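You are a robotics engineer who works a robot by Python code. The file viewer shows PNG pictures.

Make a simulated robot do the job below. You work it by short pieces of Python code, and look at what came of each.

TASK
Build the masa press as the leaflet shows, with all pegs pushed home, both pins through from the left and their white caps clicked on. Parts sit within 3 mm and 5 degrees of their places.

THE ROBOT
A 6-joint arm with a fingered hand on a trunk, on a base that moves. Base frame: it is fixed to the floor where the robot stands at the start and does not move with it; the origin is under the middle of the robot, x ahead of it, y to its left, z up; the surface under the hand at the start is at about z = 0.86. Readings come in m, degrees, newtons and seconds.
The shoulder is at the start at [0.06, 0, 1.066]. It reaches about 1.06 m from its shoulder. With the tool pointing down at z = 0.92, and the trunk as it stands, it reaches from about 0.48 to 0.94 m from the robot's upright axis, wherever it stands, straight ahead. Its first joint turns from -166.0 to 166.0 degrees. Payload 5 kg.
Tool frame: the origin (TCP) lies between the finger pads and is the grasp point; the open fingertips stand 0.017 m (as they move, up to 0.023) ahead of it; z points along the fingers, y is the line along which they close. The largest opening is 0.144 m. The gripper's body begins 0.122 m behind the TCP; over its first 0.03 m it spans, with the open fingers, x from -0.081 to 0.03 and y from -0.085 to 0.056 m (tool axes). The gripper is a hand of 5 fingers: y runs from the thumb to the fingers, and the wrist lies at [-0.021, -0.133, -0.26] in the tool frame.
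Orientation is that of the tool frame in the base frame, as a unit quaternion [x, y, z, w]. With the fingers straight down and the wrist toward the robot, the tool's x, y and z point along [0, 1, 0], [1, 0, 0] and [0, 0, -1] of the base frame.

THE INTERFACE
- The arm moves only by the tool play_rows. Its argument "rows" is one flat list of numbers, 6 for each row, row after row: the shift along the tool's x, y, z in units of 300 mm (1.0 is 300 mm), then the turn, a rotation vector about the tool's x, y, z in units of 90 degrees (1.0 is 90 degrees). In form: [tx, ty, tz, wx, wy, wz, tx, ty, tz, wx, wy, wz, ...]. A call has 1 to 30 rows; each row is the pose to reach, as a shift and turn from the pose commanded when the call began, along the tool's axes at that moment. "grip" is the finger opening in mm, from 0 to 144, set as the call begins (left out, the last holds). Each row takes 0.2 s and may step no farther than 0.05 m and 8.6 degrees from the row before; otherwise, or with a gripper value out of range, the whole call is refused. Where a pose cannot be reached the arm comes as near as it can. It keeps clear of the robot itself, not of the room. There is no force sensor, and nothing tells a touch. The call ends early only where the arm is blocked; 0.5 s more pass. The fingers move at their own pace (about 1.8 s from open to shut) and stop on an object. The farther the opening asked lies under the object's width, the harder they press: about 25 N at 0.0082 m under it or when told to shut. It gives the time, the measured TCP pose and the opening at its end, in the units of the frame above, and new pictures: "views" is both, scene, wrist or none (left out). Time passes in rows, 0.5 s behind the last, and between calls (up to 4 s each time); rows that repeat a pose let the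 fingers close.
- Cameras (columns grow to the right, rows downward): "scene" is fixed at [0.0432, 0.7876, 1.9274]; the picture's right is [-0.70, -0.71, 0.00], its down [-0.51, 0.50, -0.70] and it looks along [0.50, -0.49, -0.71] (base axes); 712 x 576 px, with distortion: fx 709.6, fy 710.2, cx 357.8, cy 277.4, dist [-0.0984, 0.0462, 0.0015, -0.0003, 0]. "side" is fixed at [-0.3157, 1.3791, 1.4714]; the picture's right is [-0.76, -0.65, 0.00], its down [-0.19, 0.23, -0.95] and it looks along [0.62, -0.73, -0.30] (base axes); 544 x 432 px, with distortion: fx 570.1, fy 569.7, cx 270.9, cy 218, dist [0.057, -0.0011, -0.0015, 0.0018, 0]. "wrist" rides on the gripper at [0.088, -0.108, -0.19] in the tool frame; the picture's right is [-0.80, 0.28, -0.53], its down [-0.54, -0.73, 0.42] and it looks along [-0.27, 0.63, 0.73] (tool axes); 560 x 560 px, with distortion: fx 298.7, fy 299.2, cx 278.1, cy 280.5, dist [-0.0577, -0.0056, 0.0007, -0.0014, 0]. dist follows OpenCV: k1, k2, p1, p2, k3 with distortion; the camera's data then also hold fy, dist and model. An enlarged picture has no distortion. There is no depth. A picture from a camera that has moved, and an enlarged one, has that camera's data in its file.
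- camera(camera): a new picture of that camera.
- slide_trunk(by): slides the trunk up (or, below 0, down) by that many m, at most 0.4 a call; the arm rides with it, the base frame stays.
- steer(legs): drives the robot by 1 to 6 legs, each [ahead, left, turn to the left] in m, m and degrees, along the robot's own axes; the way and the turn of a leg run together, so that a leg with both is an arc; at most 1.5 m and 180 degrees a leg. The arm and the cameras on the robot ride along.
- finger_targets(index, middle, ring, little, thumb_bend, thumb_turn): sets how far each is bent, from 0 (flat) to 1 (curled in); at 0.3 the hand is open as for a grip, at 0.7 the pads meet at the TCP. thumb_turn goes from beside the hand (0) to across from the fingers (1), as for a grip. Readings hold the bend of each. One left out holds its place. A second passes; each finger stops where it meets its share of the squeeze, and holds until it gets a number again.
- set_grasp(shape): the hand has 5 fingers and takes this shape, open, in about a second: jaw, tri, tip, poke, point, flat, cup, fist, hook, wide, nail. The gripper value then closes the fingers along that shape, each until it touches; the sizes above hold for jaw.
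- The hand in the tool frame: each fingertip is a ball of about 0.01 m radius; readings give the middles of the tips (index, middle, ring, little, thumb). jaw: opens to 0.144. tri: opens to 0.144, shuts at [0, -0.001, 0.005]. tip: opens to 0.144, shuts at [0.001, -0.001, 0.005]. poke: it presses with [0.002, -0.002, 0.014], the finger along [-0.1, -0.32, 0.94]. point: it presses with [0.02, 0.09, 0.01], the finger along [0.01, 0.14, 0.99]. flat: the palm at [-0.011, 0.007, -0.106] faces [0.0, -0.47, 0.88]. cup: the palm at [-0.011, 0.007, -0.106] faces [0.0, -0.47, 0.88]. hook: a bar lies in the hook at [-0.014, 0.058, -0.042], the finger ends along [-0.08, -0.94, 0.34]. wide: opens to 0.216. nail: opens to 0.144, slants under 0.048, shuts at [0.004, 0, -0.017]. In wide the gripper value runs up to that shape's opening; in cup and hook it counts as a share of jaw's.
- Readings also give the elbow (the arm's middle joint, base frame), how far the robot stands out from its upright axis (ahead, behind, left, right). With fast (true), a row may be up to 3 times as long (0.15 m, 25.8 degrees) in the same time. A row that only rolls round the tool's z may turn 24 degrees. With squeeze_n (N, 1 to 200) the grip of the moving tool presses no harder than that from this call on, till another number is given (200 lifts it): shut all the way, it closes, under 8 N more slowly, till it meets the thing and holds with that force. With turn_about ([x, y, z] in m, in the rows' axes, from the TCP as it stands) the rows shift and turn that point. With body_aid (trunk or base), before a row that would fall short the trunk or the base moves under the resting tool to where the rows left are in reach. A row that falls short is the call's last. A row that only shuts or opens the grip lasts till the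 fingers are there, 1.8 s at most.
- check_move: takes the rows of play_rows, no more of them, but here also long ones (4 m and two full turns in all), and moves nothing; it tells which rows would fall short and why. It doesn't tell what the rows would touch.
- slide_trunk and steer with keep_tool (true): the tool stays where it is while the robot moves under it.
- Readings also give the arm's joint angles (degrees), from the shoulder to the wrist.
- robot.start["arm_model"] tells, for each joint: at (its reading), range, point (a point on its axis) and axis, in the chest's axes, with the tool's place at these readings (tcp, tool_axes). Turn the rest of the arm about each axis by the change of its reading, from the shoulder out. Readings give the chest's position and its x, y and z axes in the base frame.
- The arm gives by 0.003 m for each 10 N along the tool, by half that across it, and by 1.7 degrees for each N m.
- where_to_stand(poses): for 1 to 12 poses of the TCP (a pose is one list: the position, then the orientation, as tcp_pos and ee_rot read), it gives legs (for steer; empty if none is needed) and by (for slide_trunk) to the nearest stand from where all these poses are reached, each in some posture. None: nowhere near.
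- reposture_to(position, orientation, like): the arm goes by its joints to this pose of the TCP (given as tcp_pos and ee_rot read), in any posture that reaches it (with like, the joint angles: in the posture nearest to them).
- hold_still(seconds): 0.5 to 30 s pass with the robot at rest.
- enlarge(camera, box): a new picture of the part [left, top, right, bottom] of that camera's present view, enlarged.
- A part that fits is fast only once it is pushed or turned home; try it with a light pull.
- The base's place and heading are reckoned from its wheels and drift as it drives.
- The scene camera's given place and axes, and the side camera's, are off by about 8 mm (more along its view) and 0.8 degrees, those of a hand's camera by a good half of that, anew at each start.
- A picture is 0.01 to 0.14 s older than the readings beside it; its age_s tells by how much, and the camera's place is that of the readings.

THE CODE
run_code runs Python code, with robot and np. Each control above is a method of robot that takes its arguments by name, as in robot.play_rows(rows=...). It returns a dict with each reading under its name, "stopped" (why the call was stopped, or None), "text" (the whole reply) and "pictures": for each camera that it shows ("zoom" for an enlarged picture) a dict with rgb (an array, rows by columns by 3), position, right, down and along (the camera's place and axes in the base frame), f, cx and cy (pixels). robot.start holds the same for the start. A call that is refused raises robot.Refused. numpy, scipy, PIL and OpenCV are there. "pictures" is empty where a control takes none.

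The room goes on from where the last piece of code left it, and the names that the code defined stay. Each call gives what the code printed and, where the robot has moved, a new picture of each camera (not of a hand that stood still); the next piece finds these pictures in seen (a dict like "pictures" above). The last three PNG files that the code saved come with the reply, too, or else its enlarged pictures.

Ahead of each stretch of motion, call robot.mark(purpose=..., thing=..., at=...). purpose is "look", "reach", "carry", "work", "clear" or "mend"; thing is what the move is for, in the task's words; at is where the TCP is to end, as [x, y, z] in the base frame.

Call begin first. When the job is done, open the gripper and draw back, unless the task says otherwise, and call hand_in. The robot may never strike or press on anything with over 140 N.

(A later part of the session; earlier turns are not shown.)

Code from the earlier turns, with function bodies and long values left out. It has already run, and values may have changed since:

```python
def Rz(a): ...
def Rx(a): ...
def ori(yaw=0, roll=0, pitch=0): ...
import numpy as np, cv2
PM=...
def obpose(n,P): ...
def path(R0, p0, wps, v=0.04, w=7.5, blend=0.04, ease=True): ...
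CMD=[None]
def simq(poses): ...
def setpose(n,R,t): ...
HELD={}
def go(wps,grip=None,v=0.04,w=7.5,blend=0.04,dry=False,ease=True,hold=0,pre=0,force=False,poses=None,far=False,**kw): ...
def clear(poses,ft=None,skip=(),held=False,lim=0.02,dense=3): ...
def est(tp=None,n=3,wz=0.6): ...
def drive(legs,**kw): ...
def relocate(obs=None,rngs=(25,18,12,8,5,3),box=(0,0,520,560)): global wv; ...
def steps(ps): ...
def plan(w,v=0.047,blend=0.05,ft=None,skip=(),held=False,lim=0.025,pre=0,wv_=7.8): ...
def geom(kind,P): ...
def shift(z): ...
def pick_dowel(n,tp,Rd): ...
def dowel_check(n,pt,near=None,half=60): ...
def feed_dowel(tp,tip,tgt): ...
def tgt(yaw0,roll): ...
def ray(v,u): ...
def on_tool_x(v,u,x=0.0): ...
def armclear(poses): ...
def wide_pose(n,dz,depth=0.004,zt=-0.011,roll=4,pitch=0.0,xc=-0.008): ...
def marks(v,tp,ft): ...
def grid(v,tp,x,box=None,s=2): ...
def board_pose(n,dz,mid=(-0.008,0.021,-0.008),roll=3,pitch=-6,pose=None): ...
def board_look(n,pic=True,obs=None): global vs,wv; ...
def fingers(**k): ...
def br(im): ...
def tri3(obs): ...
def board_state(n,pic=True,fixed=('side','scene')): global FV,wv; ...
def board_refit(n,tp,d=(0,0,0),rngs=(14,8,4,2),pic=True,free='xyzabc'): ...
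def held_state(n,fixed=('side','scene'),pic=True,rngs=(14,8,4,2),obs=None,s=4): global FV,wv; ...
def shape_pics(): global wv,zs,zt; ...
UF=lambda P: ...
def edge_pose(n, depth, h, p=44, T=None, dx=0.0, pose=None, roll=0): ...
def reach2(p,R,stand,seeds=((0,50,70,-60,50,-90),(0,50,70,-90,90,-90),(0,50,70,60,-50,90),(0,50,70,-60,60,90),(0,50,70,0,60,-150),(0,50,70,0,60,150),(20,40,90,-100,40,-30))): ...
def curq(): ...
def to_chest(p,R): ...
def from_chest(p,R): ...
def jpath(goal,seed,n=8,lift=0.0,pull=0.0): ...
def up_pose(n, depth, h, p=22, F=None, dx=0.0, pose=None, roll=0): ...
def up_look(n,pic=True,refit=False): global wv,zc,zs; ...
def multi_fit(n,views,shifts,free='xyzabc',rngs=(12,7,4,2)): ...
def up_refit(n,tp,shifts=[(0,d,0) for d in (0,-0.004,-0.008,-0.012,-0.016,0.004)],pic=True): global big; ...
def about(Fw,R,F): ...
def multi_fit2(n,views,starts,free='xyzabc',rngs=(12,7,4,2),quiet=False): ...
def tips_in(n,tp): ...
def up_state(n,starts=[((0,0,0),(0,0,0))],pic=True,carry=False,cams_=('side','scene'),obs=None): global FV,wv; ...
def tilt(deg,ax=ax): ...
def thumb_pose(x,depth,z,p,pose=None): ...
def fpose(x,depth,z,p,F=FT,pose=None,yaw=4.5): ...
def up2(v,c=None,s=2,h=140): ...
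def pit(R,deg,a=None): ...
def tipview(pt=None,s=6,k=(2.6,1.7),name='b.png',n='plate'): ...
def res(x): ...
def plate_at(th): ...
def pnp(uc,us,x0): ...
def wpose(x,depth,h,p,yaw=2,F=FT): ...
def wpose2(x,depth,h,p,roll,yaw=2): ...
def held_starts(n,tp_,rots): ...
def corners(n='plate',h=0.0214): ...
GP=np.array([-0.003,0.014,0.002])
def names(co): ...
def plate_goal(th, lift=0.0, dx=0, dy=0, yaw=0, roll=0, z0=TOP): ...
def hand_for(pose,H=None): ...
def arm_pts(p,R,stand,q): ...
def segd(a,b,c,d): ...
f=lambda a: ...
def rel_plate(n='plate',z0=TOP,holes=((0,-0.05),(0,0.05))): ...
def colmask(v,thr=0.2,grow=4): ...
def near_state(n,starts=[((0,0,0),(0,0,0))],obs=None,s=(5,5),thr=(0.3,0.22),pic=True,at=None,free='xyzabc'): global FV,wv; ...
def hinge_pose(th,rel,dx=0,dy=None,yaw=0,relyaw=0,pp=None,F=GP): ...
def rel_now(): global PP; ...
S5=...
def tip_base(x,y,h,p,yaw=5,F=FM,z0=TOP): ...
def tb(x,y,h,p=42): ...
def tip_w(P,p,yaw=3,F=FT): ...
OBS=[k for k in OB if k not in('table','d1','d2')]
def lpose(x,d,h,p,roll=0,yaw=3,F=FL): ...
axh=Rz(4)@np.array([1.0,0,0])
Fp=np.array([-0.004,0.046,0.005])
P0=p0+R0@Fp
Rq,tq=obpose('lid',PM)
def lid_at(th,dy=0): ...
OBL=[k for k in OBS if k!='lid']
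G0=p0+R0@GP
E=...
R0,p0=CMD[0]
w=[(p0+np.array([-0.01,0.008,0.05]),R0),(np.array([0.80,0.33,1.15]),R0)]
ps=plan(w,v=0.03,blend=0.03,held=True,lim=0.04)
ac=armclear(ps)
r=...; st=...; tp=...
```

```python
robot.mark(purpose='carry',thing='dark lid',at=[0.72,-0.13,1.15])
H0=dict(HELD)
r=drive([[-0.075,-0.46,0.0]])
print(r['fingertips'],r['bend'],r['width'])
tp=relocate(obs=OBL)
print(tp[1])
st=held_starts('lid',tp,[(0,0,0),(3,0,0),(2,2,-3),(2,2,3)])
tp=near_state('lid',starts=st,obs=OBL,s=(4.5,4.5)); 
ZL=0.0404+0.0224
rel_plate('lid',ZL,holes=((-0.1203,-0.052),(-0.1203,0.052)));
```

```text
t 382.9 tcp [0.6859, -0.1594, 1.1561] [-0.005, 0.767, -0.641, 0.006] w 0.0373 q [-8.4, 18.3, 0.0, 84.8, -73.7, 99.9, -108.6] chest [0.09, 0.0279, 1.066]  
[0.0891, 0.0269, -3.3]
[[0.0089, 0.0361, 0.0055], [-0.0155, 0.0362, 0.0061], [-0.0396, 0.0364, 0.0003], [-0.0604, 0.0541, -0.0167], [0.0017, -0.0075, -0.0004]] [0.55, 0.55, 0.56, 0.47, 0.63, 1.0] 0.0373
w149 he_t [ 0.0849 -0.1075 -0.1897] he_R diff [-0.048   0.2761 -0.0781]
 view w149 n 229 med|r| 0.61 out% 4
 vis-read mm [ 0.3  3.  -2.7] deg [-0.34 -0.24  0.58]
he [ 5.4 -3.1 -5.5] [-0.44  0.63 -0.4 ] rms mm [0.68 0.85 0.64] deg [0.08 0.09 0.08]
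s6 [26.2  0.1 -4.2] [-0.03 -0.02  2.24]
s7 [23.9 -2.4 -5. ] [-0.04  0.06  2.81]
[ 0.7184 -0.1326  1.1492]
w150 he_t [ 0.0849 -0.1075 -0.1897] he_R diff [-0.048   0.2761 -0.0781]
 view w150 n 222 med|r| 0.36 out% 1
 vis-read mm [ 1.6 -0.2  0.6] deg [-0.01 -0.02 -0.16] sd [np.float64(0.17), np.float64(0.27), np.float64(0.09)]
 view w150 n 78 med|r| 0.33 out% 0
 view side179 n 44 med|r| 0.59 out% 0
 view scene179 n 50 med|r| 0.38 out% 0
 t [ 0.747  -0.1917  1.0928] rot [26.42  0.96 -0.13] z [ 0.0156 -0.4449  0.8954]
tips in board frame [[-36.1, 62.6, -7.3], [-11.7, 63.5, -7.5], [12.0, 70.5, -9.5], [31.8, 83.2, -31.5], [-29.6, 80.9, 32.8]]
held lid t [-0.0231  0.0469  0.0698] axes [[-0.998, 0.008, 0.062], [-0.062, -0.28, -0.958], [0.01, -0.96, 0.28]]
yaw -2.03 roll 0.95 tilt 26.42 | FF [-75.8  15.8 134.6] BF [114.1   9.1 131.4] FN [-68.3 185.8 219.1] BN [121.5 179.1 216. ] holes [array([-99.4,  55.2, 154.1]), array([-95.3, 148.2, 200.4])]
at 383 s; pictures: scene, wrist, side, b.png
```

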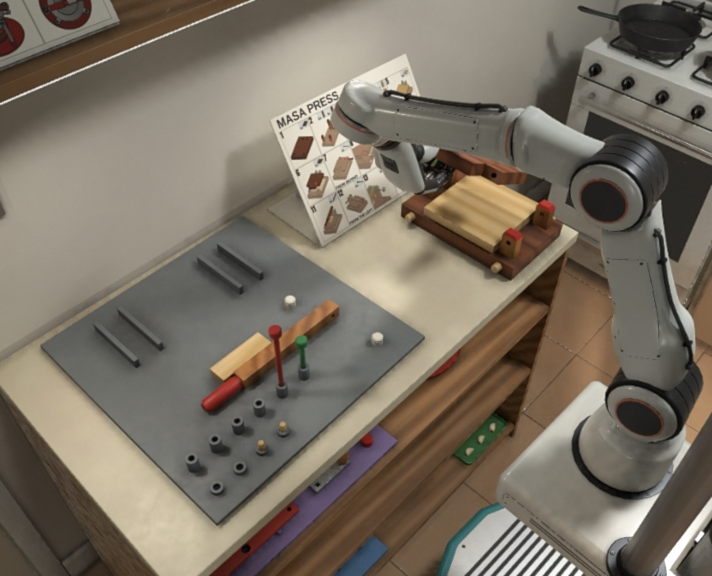

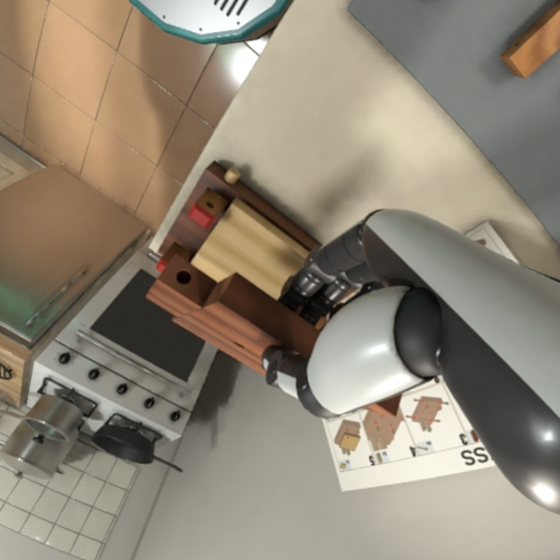

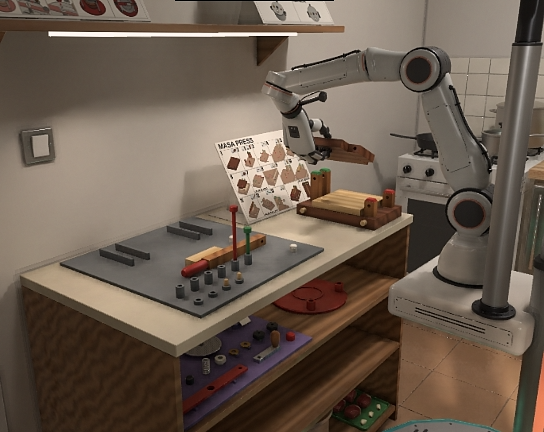

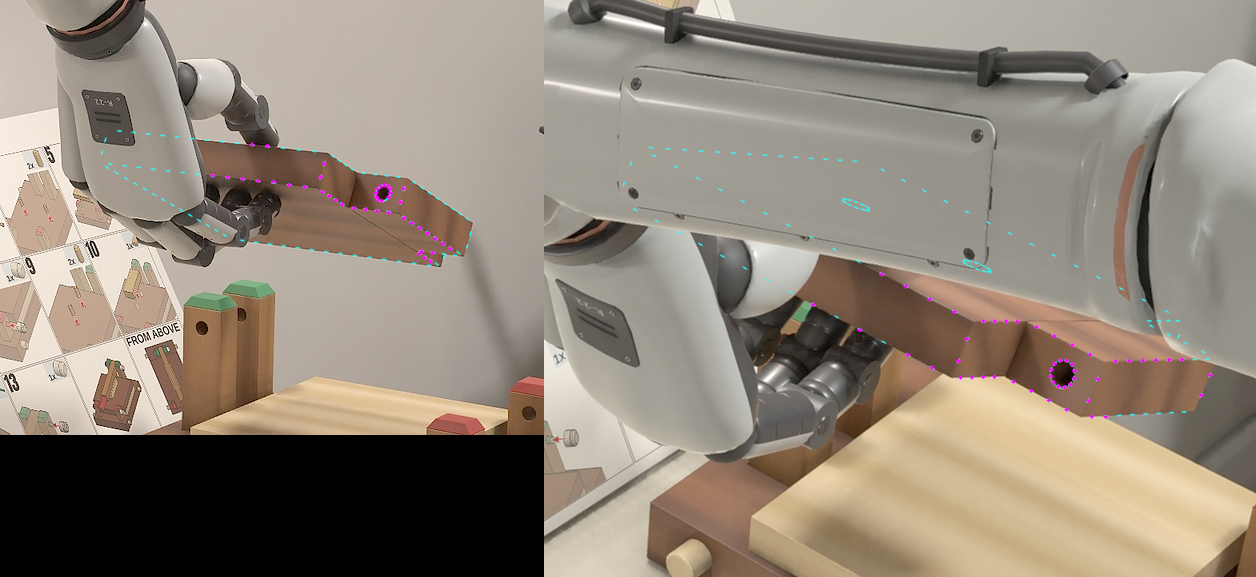

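```python
CMD[0]=est(tp); R0,p0=CMD[0]; Rb_,tb_=obpose('base',PM)
def lid_goal(th,lift=0,dx=0,ye=-0.095,yaw=0,roll=0): return plate_goal(th,lift,dx,ye+0.095,yaw,roll,z0=ZL)
g1_=hand_for(lid_goal(26,0.115,dx=-0.006,ye=-0.06,roll=0.5)); g2_=hand_for(lid_goal(25.5,0.08,dx=-0.005,ye=-0.084,roll=0.3)); g3_=hand_for(lid_goal(25,0.043,dx=-0.002,ye=-0.085,roll=0))
ps=plan([g1_,g2_,g3_],v=0.025,blend=0.012,held=True,lim=0.03)
robot.mark(purpose='carry',thing='dark lid',at=[float(x) for x in hand_for(lid_goal(8))[0]])
r=go(None,poses=ps)
print(r['fingertips'],r['bend'],r['width'])
st=held_starts('lid',CMD[0],[(0,0,0),(2,0,0),(0,0,-2),(0,0,2)])
tp=near_state('lid',starts=st,obs=OBL,s=(4.5,4.5))
def rel_lid():
    R,t=rel_plate('lid',ZL,holes=((-0.1203,-0.052),(-0.1203,0.052)))
    f=lambda x,y,z:((R@np.array([x,y,z])+t)*1000).round(1)
    print(' tab hole R',f(-0.1203,-0.052,0.01278),'L',f(-0.1203,0.052,0.01278),'| tab right top',f(-0.12,-0.052,0.0254),'left bottom',f(-0.12,0.052,0),'centre',f(0,0,0)); return R,t
rel_lid();
```

```text
est-vis mm [-0.7  0.1 -0.7] deg [-0.08 -0.07  0.07]
n 9 maxstep 22.0 0.6 | rows 9 end q [  1.  16. 102. -71.  76. -95.] maxerr 0.0mm minsv 0.106 maxdq 4 elbow max 102 min 86
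  [(9.3, 'g2', 'PART', 8), (13.2, 'g1', 'PART', 8), (16.0, 'r1', 'PART', 8)]
rows 9 end q [  1.  16. 102. -71.  76. -95.] maxerr 0.0mm minsv 0.106 maxdq 4 elbow max 102 min 86
t 385.1 tcp [0.658, -0.256, 1.0617] [-0.013, 0.759, -0.651, 0.022] w 0.0375 q [1.4, 16.4, 0.0, 101.9, -71.3, 76.1, -94.6] chest [0.088, 0.026, 1.066]  
 meas-aim mm [-0.5 -0.9 -0.8] deg [-0.01  0.1  -0.01] | meas-chain [ 0.3 -0.5 -0.5] [-0.05  0.   -0.05]
[[0.0089, 0.0361, 0.0055], [-0.0161, 0.037, 0.0045], [-0.0385, 0.0356, 0.0008], [-0.0604, 0.0541, -0.0167], [0.0017, -0.0075, -0.0004]] [0.55, 0.55, 0.56, 0.47, 0.64, 1.0] 0.0375
w151 he_t [ 0.0873 -0.1077 -0.1889] he_R diff [ 0.0724  0.0248 -0.0374]
 view w151 n 196 med|r| 0.39 out% 5
 vis-read mm [ 0.6 -0.9  0.1] deg [-0.03 -0.12 -0.13] sd [np.float64(0.08), np.float64(0.17), np.float64(0.2)]
 view w151 n 79 med|r| 0.54 out% 0
 view side180 n 44 med|r| 0.6 out% 0
 view scene180 n 74 med|r| 0.53 out% 1
 t [ 0.7259 -0.2897  1.0006] rot [25.31  0.08  1.94] z [ 0.0087 -0.4274  0.904 ]
tips in board frame [[-36.3, 61.4, -7.5], [-11.4, 63.7, -9.1], [10.7, 69.0, -9.2], [31.5, 81.8, -32.2], [-29.5, 80.0, 32.4]]
held lid t [-0.0234  0.0465  0.0687] axes [[-0.998, 0.002, 0.063], [-0.061, -0.286, -0.956], [0.016, -0.958, 0.285]]
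yaw -0.24 roll -0.34 tilt 25.31 | FF [-97.  -85.2  41.9] BF [ 93. -86.  43.] FN [-96.8  86.5 123.1] BN [ 93.2  85.8 124.2] holes [array([-122.2,  -46.3,   60.1]), array([-122.1,   47.8,  104.6])]
 tab hole R [-122.3  -51.7   71.7] L [-122.2   42.3  116.1] | tab right top [-122.1  -57.1   83.1] left bottom [-121.8   47.8  104.6] centre [-1.9  0.3 83.1]
at 385 s; pictures: scene, wrist, side, b.png
```

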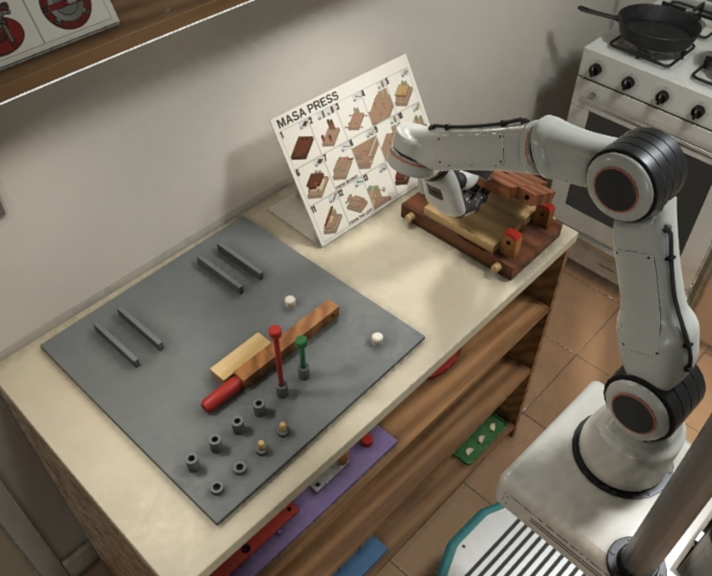

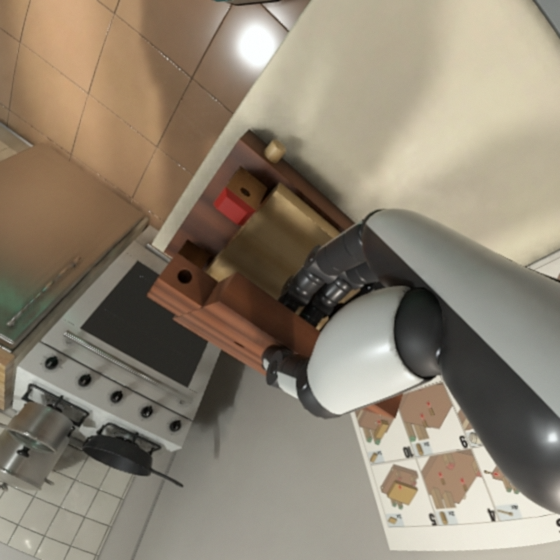

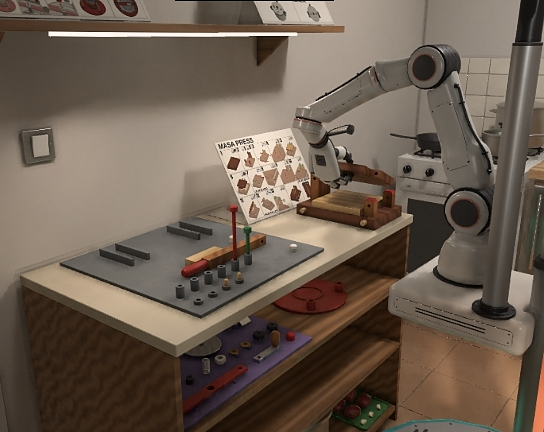

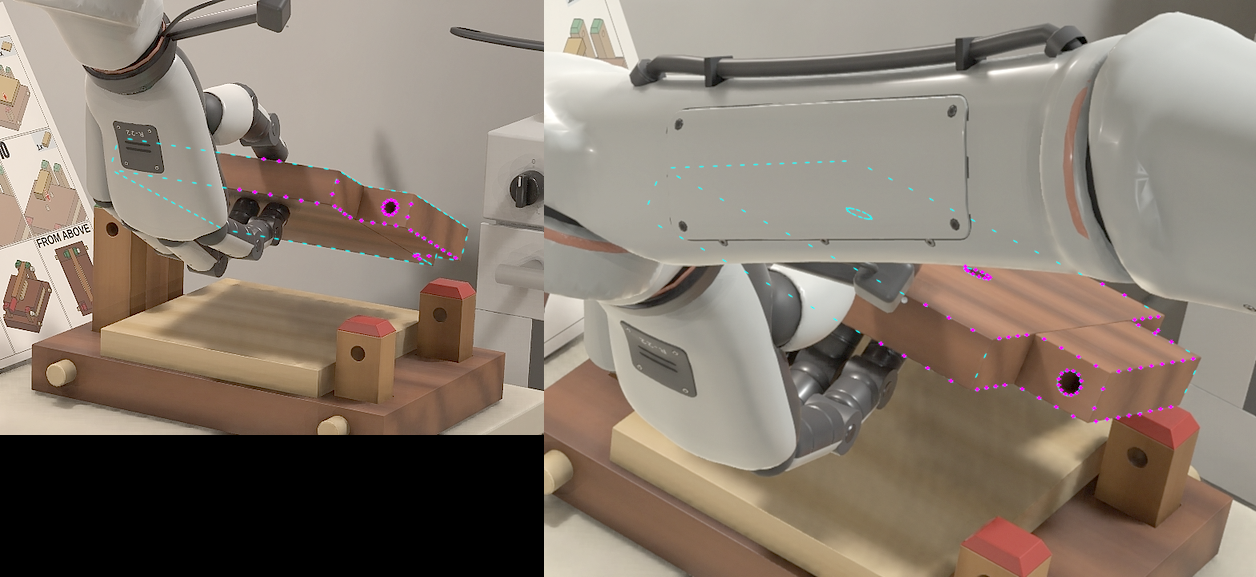

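```python
CMD[0]=est(tp); R0,p0=CMD[0]
E=path(R0,p0,[hand_for(lid_goal(25,0.0015,dx=-0.001,ye=-0.0855))],v=0.012)
r=go(None,poses=E)
Rq,tq=lid_goal(25,0.0015,dx=-0.001,ye=-0.0855); R0,p0=CMD[0]; PP=Rq.T@(p0+R0@GP-tq); M=Rq.T@R0; ry=np.degrees(np.arctan2(M[0,2],-M[1,2])); print(PP,ry)
def lid_hinge(th,rel,ye,dx=-0.001,yaw=0,relyaw=0,pp=None,F=GP):
    Rg,tg_=lid_goal(th,0,dx,ye,yaw); R=Rg@Rz(relyaw)@ori(90,0,-(90-rel)); return tg_+Rg@(PP if pp is None else pp)-R@F,R
E=[lid_hinge(th,rl,ye,relyaw=ry) for th,rl,ye in [(24.5,-14,-0.0855),(23.3,-10,-0.0857),(21.8,-5.5,-0.086),(20.2,-1.5,-0.0865),(18.7,1.5,-0.087),(17.7,3,-0.0873)]]
print(steps(E))
r=go(None,poses=E,squeeze_n=14)
print(r['fingertips'],r['bend'],r['width'])
setpose('lid',*lid_goal(17.7,0,-0.001,-0.0873))
tp=near_state('lid',starts=S5,obs=OBL,s=(4.5,4.5)); rel_lid();
```

```text
est-vis mm [-0.2  0.3  0.1] deg [0.02 0.03 0.04]
rows 5 end q [  1.  20. 104. -72.  73. -89.] maxerr 0.0mm minsv 0.117 maxdq 2 elbow max 104 min 102
t 386.4 tcp [0.66, -0.2555, 1.0183] [-0.015, 0.758, -0.652, 0.02] w 0.0375 q [1.3, 19.7, 0.0, 103.9, -72.1, 72.3, -88.9] chest [0.088, 0.026, 1.066]  
 meas-aim mm [ 0.4  0.9 -2. ] deg [ 0.17  0.1  -0.08] | meas-chain [ 0.8  0.  -1.8] [ 0.07  0.01 -0.15]
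[-0.0247  0.0718  0.0124] 3.775317241614133
(array([3., 3., 4., 4., 4., 3.]), array([2.3, 2.8, 3. , 2.4, 1.5, 0.5]))
rows 6 end q [   5.   19.  101.  -57.   68. -100.] maxerr 0.0mm minsv 0.114 maxdq 4 elbow max 104 min 101
t 388.7 tcp [0.6608, -0.25, 0.9969] [-0.015, 0.818, -0.575, 0.025] w 0.0389 q [4.8, 18.6, 0.0, 102.2, -57.7, 67.7, -98.1] chest [0.0878, 0.0262, 1.066]  
 meas-aim mm [ 1.   2.  -2.3] deg [-0.93 -0.24  0.12] | meas-chain [ 0.9  1.1 -1.2] [-0.77 -0.24  0.03]
[[0.008, 0.0349, 0.0063], [-0.0157, 0.0361, 0.0064], [-0.0389, 0.0369, 0.0012], [-0.0604, 0.0541, -0.0167], [0.0017, -0.0063, -0.0004]] [0.56, 0.55, 0.56, 0.47, 0.65, 1.0] 0.0389
w152 he_t [ 0.0875 -0.1094 -0.1908] he_R diff [0.0683 0.3203 0.075 ]
 view w152 n 249 med|r| 0.52 out% 6
 vis-read mm [-0.4 -1.3  1.1] deg [ 0.09 -0.07 -0.19] sd [np.float64(0.06), np.float64(0.07), np.float64(0.07)]
 view w152 n 84 med|r| 0.29 out% 0
 view side182 n 19 med|r| 0.26 out% 0
 view scene182 n 86 med|r| 0.28 out% 1
 t [ 0.7271 -0.2848  0.9455] rot [17.08  0.37  1.78] z [ 0.0109 -0.2936  0.9559]
tips in board frame [[-35.6, 65.9, -7.8], [-11.9, 67.6, -8.9], [10.8, 74.5, -9.4], [31.0, 94.7, -25.6], [-29.8, 71.1, 33.7]]
held lid t [-0.0228  0.0239  0.0742] axes [[-0.997, 0.001, 0.072], [-0.072, 0.048, -0.996], [-0.005, -0.999, -0.048]]
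yaw -0.32 roll 0.10 tilt 17.09 | FF [-96.  -85.1   0.3] BF [ 94.  -86.2  -0.1] FN [-94.9  96.5  56.1] BN [95.1 95.4 55.8] holes [array([-121.1,  -43.9,   12.9]), array([-120.5,   55.5,   43.5])]
 tab hole R [-121.1  -47.6   25.2] L [-120.5   51.8   55.7] | tab right top [-120.8  -51.3   37.2] left bottom [-120.2   55.5   43.5] centre [-0.5  5.2 28. ]
at 389 s; pictures: scene, wrist, side, b.png
```

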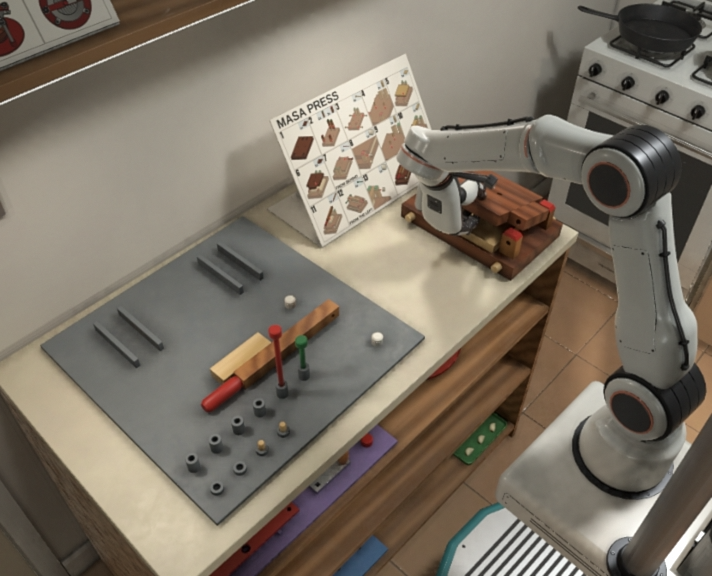

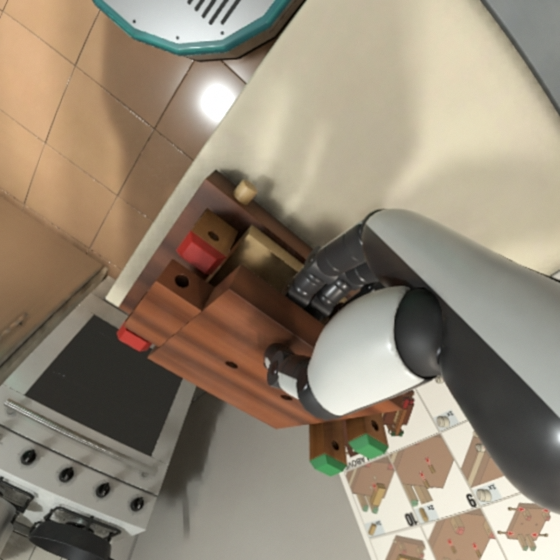

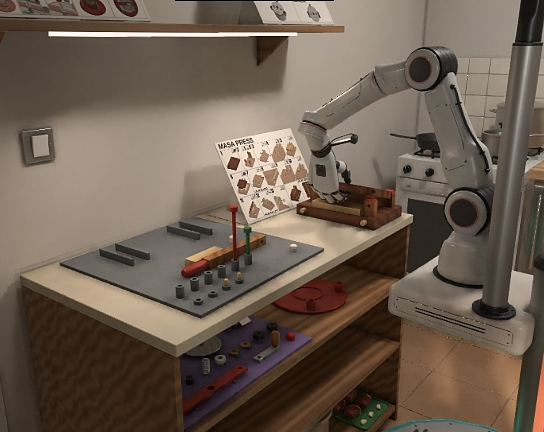

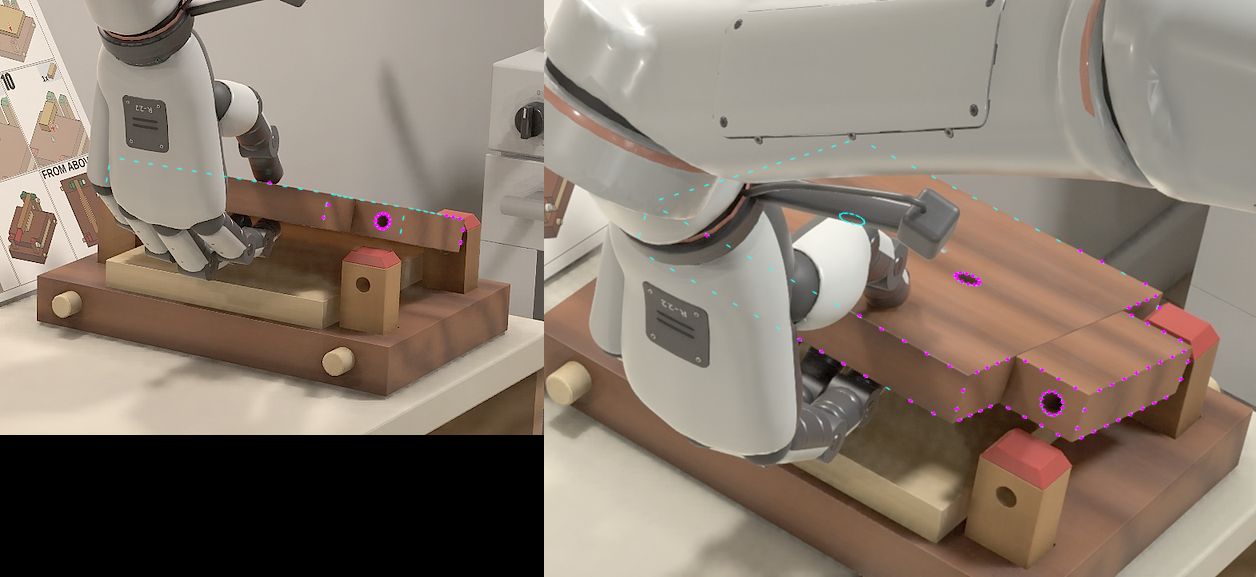

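```python
CMD[0]=est(tp); R0,p0=CMD[0]
Rq,tq=obpose('lid',PM); PP=Rq.T@(p0+R0@GP-tq); M=Rq.T@R0; ry=np.degrees(np.arctan2(M[0,2],-M[1,2])); print(PP,ry,np.degrees(np.arcsin(-M[2,2])))
E=[lid_hinge(th,rl,ye/1000,relyaw=ry,yaw=0.1) for th,rl,ye in [(16.8,4,-87.3),(16,6,-89),(14.8,9,-90.2),(13.4,12.5,-91),(12,16,-91.8),(10.6,20,-92.6),(9.5,23.5,-93.2)]]
print(steps(E))
r=go(None,poses=E)
print(r['fingertips'],r['bend'],r['width'])
setpose('lid',*lid_goal(9.5,0,-0.001,-0.092))
tp=near_state('lid',starts=S5+[((0,0,0.004),(2.5,0,0))],obs=OBL,s=(4.5,4.5)); rel_lid();
```

```text
est-vis mm [-0.1  0.   0. ] deg [0.16 0.07 0.04]
[-0.0251  0.0701  0.0133] 4.153251138636906 2.9043973115873527
(array([2., 3., 3., 4., 4., 4., 3.]), array([1. , 1.2, 1.8, 2.1, 2.1, 2.6, 2.4]))
rows 7 end q [  11.   20.   98.  -41.   67. -115.] maxerr 0.0mm minsv 0.112 maxdq 3 elbow max 102 min 98
t 390.4 tcp [0.6587, -0.2539, 0.978] [-0.028, 0.877, -0.479, 0.019] w 0.0389 q [10.8, 19.5, 0.0, 98.2, -41.4, 67.6, -114.7] chest [0.0877, 0.0261, 1.0661]  
 meas-aim mm [-0.7  1.3  2. ] deg [-0.35  0.33  0.35] | meas-chain [0.  1.4 1. ] [-0.7   0.1   0.15]
[[0.008, 0.0349, 0.0063], [-0.0157, 0.0361, 0.0064], [-0.039, 0.0367, 0.0022], [-0.0604, 0.0541, -0.0167], [0.0017, -0.0063, -0.0004]] [0.56, 0.55, 0.55, 0.47, 0.65, 1.0] 0.0389
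w153 he_t [ 0.0868 -0.1077 -0.1891] he_R diff [0.0035 0.2211 0.0476]
 view w153 n 274 med|r| 0.74 out% 10
 vis-read mm [ 0.8 -1.7 -0.6] deg [ 0.28 -0.03 -0.12] sd [np.float64(0.05), np.float64(0.05), np.float64(0.07)]
 view w153 n 98 med|r| 0.56 out% 1
 view side183 n 59 med|r| 0.45 out% 0
 view scene183 n 78 med|r| 0.33 out% 1
 t [ 0.7265 -0.2863  0.934 ] rot [10.25  0.33  2.59] z [ 0.0098 -0.1777  0.984 ]
tips in board frame [[-36.1, 70.3, -7.4], [-12.5, 72.3, -8.7], [10.4, 78.0, -7.7], [30.1, 103.5, -16.6], [-29.0, 61.0, 33.1]]
held lid t [-0.0231 -0.0001  0.0703] axes [[-0.998, -0.031, 0.062], [-0.069, 0.385, -0.92], [0.004, -0.923, -0.386]]
yaw 0.47 roll 0.10 tilt 10.25 | FF [-95.4 -90.6  -0.2] BF [ 94.6 -89.   -0.6] FN [-96.9  96.4  33.6] BN [93.1 98.  33.3] holes [array([-121. ,  -48.5,    7.5]), array([-121.8,   53.9,   26. ])]
 tab hole R [-121.   -50.7   20. ] L [-121.8   51.6   38.5] | tab right top [-120.6  -53.    32.5] left bottom [-121.5   53.9   26. ] centre [-1.1  3.7 16.5]
at 390 s; pictures: scene, wrist, side, b.png
```

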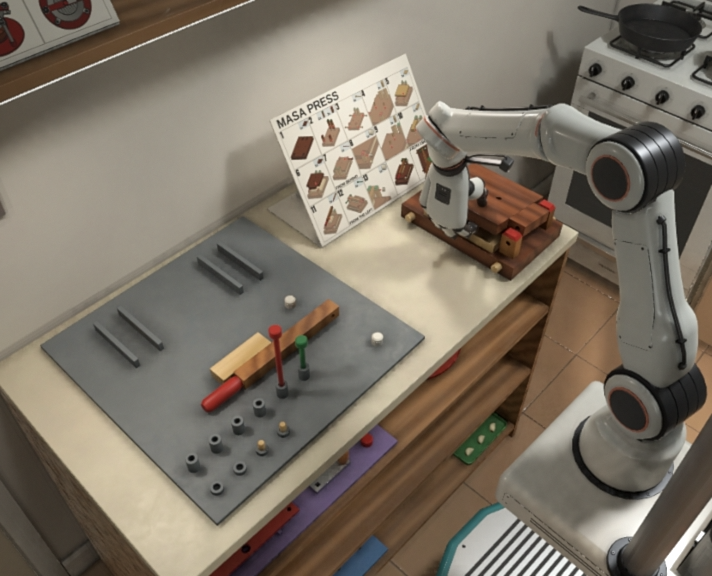

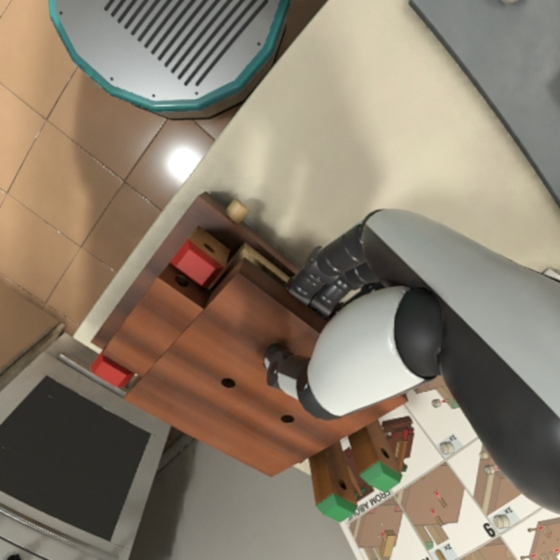

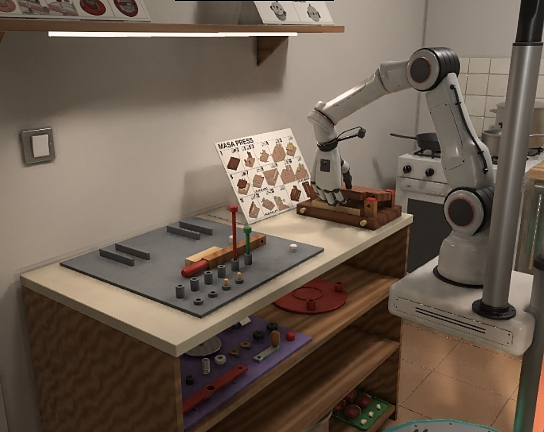

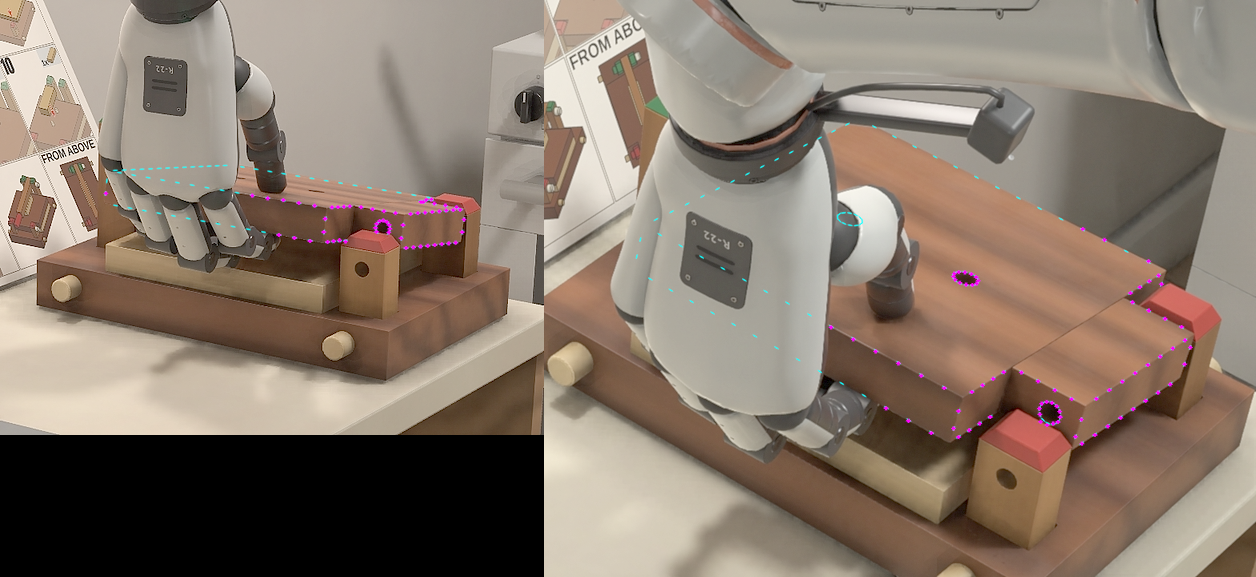

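```python
CMD[0]=est(tp); R0,p0=CMD[0]; FM=np.array([-0.016,0.0365,0.006])
m0=Rb_.T@(p0+R0@FM-tb_)-np.array([0,0,ZL]); print(m0)
E=[(p0,R0)]*2+[tip_base(m0[0]+0.1*(y/1000-m0[1]),y/1000,h/1000,p,yaw=3,F=FM,z0=ZL) for y,h,p in [(76.5,18,37),(78,14.5,41),(82,12,44),(88,11.2,45),(94,10.8,45),(98.5,9.6,45),(102,7.5,45),(105,4.5,45),(108,2,45),(113,1,45),(126,6,45)]]
print(steps(E),simq(E)[0])
robot.mark(purpose='clear',thing='dark lid',at=[float(x) for x in E[-1][0]])
r=go(None,poses=E,grip=52)
print(r['fingertips'],r['bend'],r['width'])
setpose('lid',*lid_goal(0,0,0,-0.094))
S6=[((dx,dy,dz),(a,0,c)) for dx,dy,dz,a,c in [(0,0,0,0,0),(0.002,0.004,0,0,2),(0.004,0.009,0,0,4),(0,0,0.006,4,0),(0.003,0.007,0.012,7,3)]]
tp=near_state('lid',starts=S6,obs=[k for k in OBL if k not in('r1','r2')],s=(4.5,4.5)); HELD.clear(); rel_lid();
```

```text
est-vis mm [-0.1  0.1 -0.5] deg [ 0.05 -0.12 -0.07]
[-0.014   0.077   0.0203]
(array([ 0.,  0.,  4.,  5.,  4.,  6.,  6.,  5.,  4.,  4.,  4.,  5., 14.]), array([0. , 0. , 4.3, 4. , 3. , 1. , 0. , 0. , 0. , 0. , 0. , 0. , 0. ])) rows 13 end q [  12.   22.   94.  -29.   73. -124.] maxerr 0.0mm minsv 0.108 maxdq 5 elbow max 98 min 92
rows 13 end q [  12.   22.   94.  -29.   73. -124.] maxerr 0.0mm minsv 0.108 maxdq 5 elbow max 98 min 92
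t 394.2 tcp [0.6652, -0.2106, 0.9583] [-0.022, 0.926, -0.376, 0.009] w 0.0524 q [12.3, 21.6, 0.0, 93.9, -28.2, 73.5, -125.2] chest [0.0877, 0.0262, 1.066]  
 meas-aim mm [ 0.1  2.3 -0.7] deg [0.75 0.12 0.41] | meas-chain [ 0.5  1.5 -0.4] [0.31 0.07 0.31]
[[0.0093, 0.0353, 0.0061], [-0.0164, 0.0357, 0.0046], [-0.0384, 0.0364, 0.0], [-0.0616, 0.0388, -0.0173], [0.0005, -0.0369, 0.0037]] [0.55, 0.56, 0.55, 0.56, 0.56, 1.0] 0.0524
w154 he_t [ 0.0877 -0.109  -0.1904] he_R diff [0.112  0.3395 0.1041]
 view w154 n 280 med|r| 0.57 out% 6
 vis-read mm [ 0.  -1.5  1.4] deg [-0.04 -0.1  -0.28] sd [np.float64(0.05), np.float64(0.05), np.float64(0.06)]
 view w154 n 92 med|r| 0.32 out% 2
 view side184 n 69 med|r| 0.2 out% 0
 view scene184 n 66 med|r| 0.21 out% 0
 t [ 0.7251 -0.2877  0.9177] rot [0.04 0.02 3.54] z [ 0.0004 -0.0007  1.    ]
tips in board frame [[-28.6, 123.4, 7.5], [-3.0, 125.5, 8.3], [18.9, 129.9, 11.1], [41.6, 144.4, 21.8], [-18.4, 73.7, 59.6]]
held lid t [-0.0156 -0.0483  0.0983] axes [[-1.0, -0.021, 0.022], [-0.03, 0.715, -0.698], [-0.001, -0.699, -0.715]]
yaw 1.41 roll 0.02 tilt 0.04 | FF [-95.2 -95.    0.1] BF [ 94.8 -90.3   0.1] FN [-99.9  94.9   0.3] BN [90.1 99.6  0.2] holes [array([-121.5,  -52.6,    0.2]), array([-124.1,   51.3,    0.3])]
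 tab hole R [-121.5  -52.6   13. ] L [-124.1   51.3   13. ] | tab right top [-121.2  -52.6   25.6] left bottom [-123.8   51.3    0.3] centre [-2.6  2.3  0.2]
at 394 s; pictures: scene, wrist, side, b.png
```

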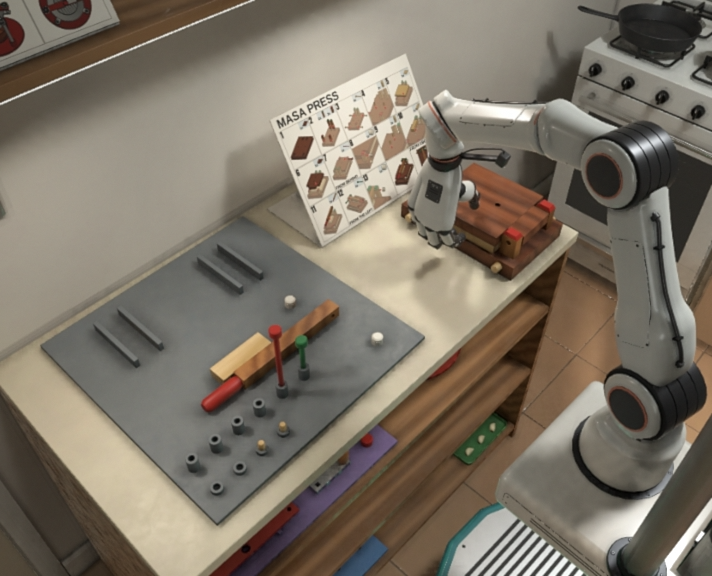

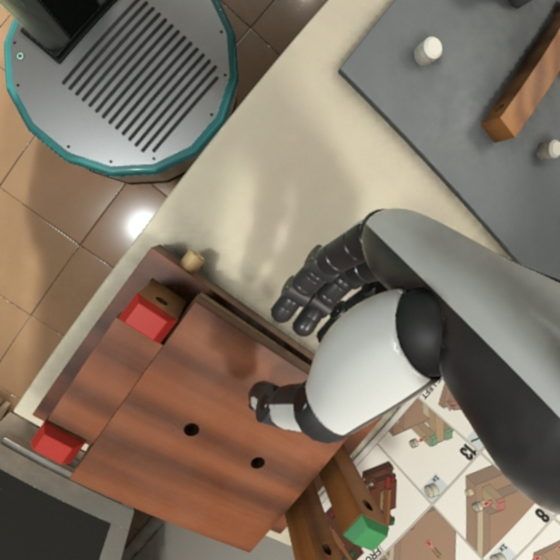

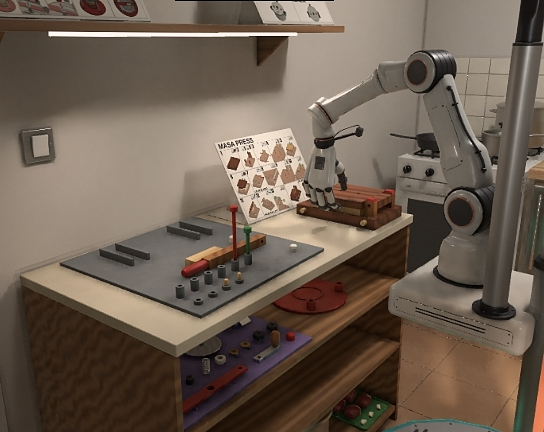

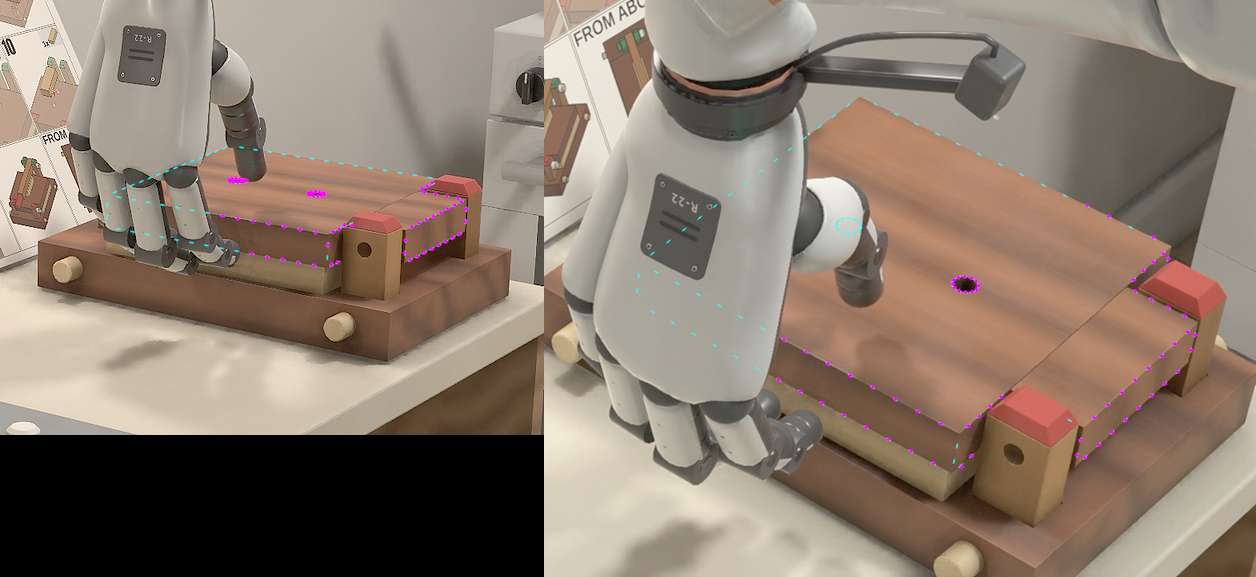

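```python
CMD[0]=est(tp); R0,p0=CMD[0]; FM=np.array([-0.0164,0.0357,0.0046])
def tl(x,y,h=0.013,p=45): return tip_base(x,y,h,p,yaw=0,F=FM,z0=ZL)
E=path(R0,p0,[tl(0.05,0.124)],v=0.022)+[tl(0.056,0.116),tl(0.058,0.110),tl(0.0585,0.1065)]
print(steps(E),clear(E,lim=0.012))
robot.mark(purpose='work',thing='dark lid',at=[float(x) for x in E[-1][0]])
r=go(None,poses=E)
tp=near_state('lid',starts=[((0,0,0),(0,0,0)),((0.001,-0.002,0),(0,0,-1))],obs=[k for k in OBL if k not in('r1','r2')],s=(4.5,4.5),pic=False); HELD.clear(); rel_lid();
```

```text
est-vis mm [-0.1 -0.4 -0.5] deg [-0.39 -0.05 -0.08]
(array([ 7., 14., 17., 14.,  7., 10.,  6.,  4.]), array([0.4, 0.7, 0.9, 0.7, 0.4, 0. , 0. , 0. ])) [(-3.9, 'lid', 'indextip', 7), (5.6, 'plate', 'indextip', 7)]
rows 8 end q [  12.   33.   76.  -32.   82. -125.] maxerr 0.0mm minsv 0.091 maxdq 4 elbow max 92 min 76
t 396.3 tcp [0.7317, -0.2309, 0.9629] [0.004, 0.926, -0.377, -0.002] w 0.0528 q [12.4, 33.2, 0.0, 75.9, -30.9, 81.9, -126.0] chest [0.0879, 0.0262, 1.0661]  
 meas-aim mm [ 0.8  2.  -1.6] deg [0.65 0.12 0.17] | meas-chain [ 0.9  0.9 -0.7] [0.46 0.04 0.11]
w155 he_t [ 0.0888 -0.1082 -0.188 ] he_R diff [-0.0521  0.1822  0.0806]
 view w155 n 265 med|r| 0.57 out% 5
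 vis-read mm [-0.3 -1.2  1.5] deg [ 0.1  -0.17 -0.18] sd [np.float64(0.06), np.float64(0.05), np.float64(0.06)]
 view w155 n 90 med|r| 0.44 out% 2
 view side185 n 86 med|r| 0.3 out% 0
 view scene185 n 92 med|r| 0.27 out% 0
 t [ 0.7252 -0.2884  0.9177] rot [ 0.08 -0.01  3.13] z [-0.0002 -0.0014  1.    ]
tips in board frame [[37.7, 104.1, 12.1], [62.8, 105.7, 11.7], [85.4, 108.3, 15.7], [108.9, 121.7, 26.5], [45.7, 52.4, 64.6]]
held lid t [ 0.0451 -0.0312  0.0879] axes [[-1.0, 0.013, -0.011], [0.018, 0.715, -0.699], [-0.001, -0.699, -0.715]]
yaw 1.00 roll -0.01 tilt 0.08 | FF [-95.8 -95.   -0. ] BF [ 94.1 -91.7   0. ] FN [-99.1  94.9   0.3] BN [90.8 98.3  0.3] holes [array([-121.9,  -52.5,    0. ]), array([-123.7,   51.5,    0.2])]
 tab hole R [-121.9  -52.5   12.8] L [-123.7   51.5   13. ] | tab right top [-121.6  -52.5   25.4] left bottom [-123.4   51.5    0.2] centre [-2.5  1.6  0.2]
at 396 s; pictures: scene, wrist, side, 2066_zoom.png, 2067_zoom.png, 2068_zoom.png
```

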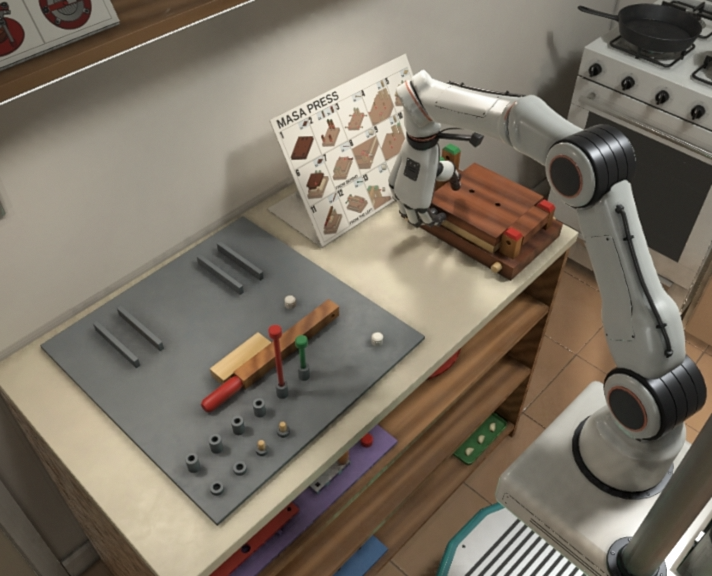

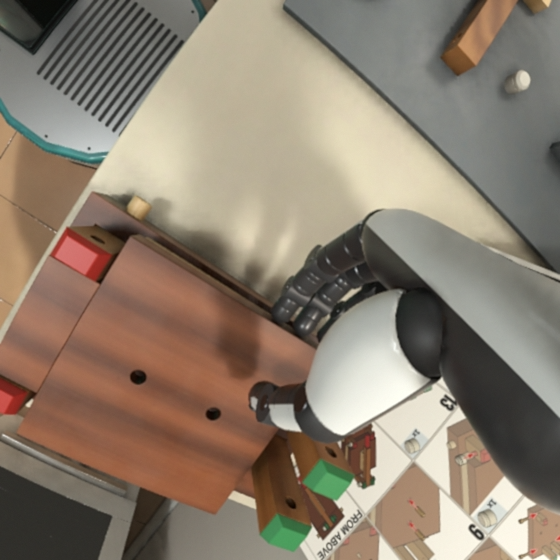

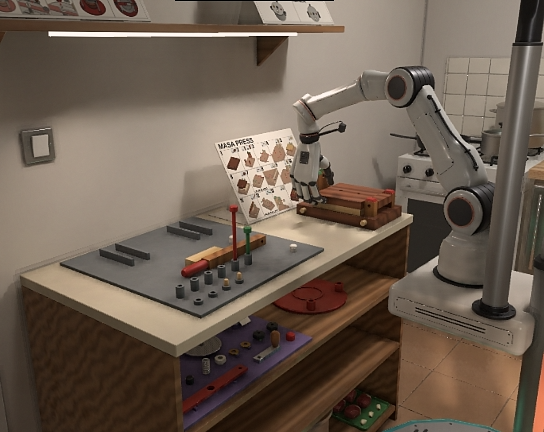

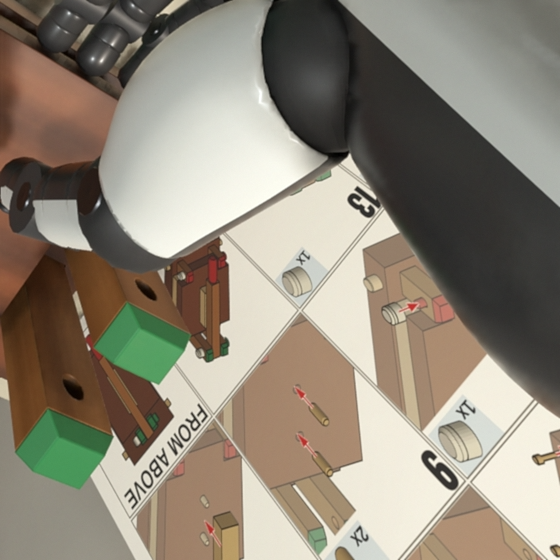

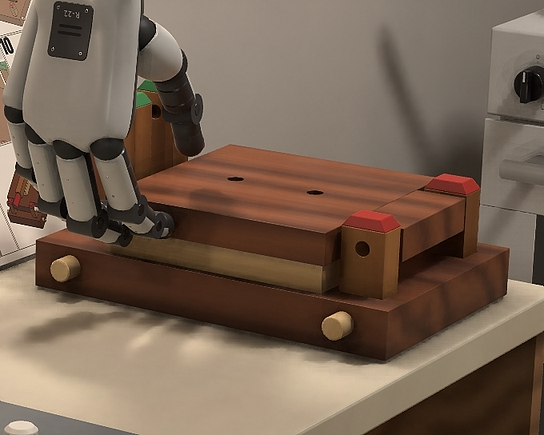

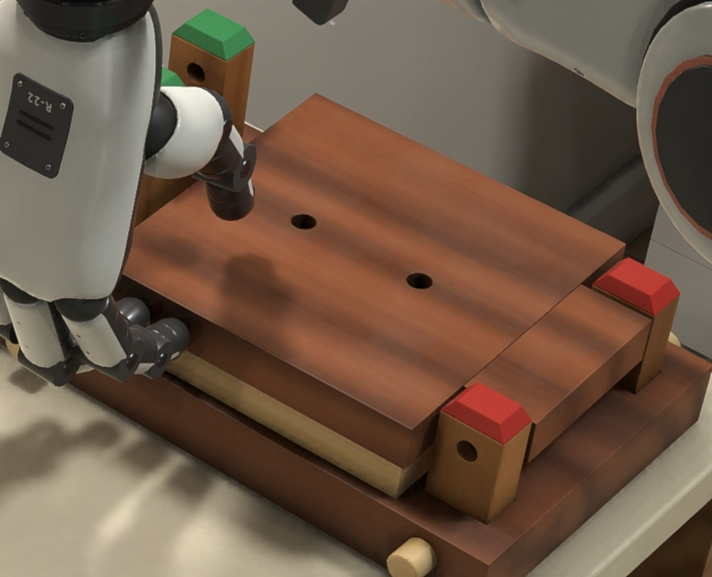

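```python
R0,p0=CMD[0]
E=[(p0+Rb_@np.array([0.0055,-0.0026,0])*u,R0) for u in (0.35,0.7,1.0)]
r=go(None,poses=E)
tp=near_state('lid',starts=[((0,0,0),(0,0,0)),((0.002,-0.002,0),(0,0,-1))],obs=[k for k in OBL if k not in('r1','r2')],s=(4.5,4.5)); HELD.clear(); rel_lid();
```

```text
rows 3 end q [  12.   34.   74.  -32.   83. -126.] maxerr 0.0mm minsv 0.090 maxdq 1 elbow max 75 min 74
t 397.4 tcp [0.7356, -0.235, 0.9618] [0.004, 0.926, -0.377, -0.001] w 0.0519 q [12.5, 34.1, 0.0, 74.4, -31.2, 82.4, -126.3] chest [0.0881, 0.0261, 1.066]  
 meas-aim mm [-0.7  0.5 -2.7] deg [0.65 0.02 0.22] | meas-chain [-0.3 -0.3 -1.4] [ 0.4  -0.05  0.13]
w156 he_t [ 0.0872 -0.1085 -0.1908] he_R diff [0.1062 0.3618 0.1787]
 view w156 n 256 med|r| 0.58 out% 7
 vis-read mm [ 0.8 -0.5  2. ] deg [-0.   -0.15 -0.25] sd [np.float64(0.06), np.float64(0.05), np.float64(0.06)]
 view w156 n 91 med|r| 0.43 out% 0
 view side186 n 85 med|r| 0.28 out% 0
 view scene186 n 93 med|r| 0.25 out% 0
 t [ 0.7258 -0.2909  0.9176] rot [ 0.06 -0.01  1.65] z [-0.0002 -0.001   1.    ]
tips in board frame [[39.6, 104.0, 11.5], [63.9, 104.6, 11.5], [87.3, 109.5, 15.3], [110.3, 123.5, 26.0], [49.0, 53.9, 63.5]]
held lid t [ 0.0498 -0.0308  0.0869] axes [[-1.0, -0.004, 0.007], [-0.008, 0.714, -0.7], [-0.002, -0.7, -0.714]]
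yaw -0.48 roll -0.02 tilt 0.06 | FF [-97.8 -95.1  -0. ] BF [ 92.2 -96.7   0. ] FN [-96.2  94.9   0.2] BN [93.8 93.3  0.2] holes [array([-122.8,  -51.9,    0. ]), array([-121.9,   52.1,    0.1])]
 tab hole R [-122.8  -51.9   12.8] L [-121.9   52.1   12.9] | tab right top [-122.5  -51.9   25.4] left bottom [-121.6   52.1    0.1] centre [-2.  -0.9  0.1]
at 397 s; pictures: scene, wrist, side, b.png
```

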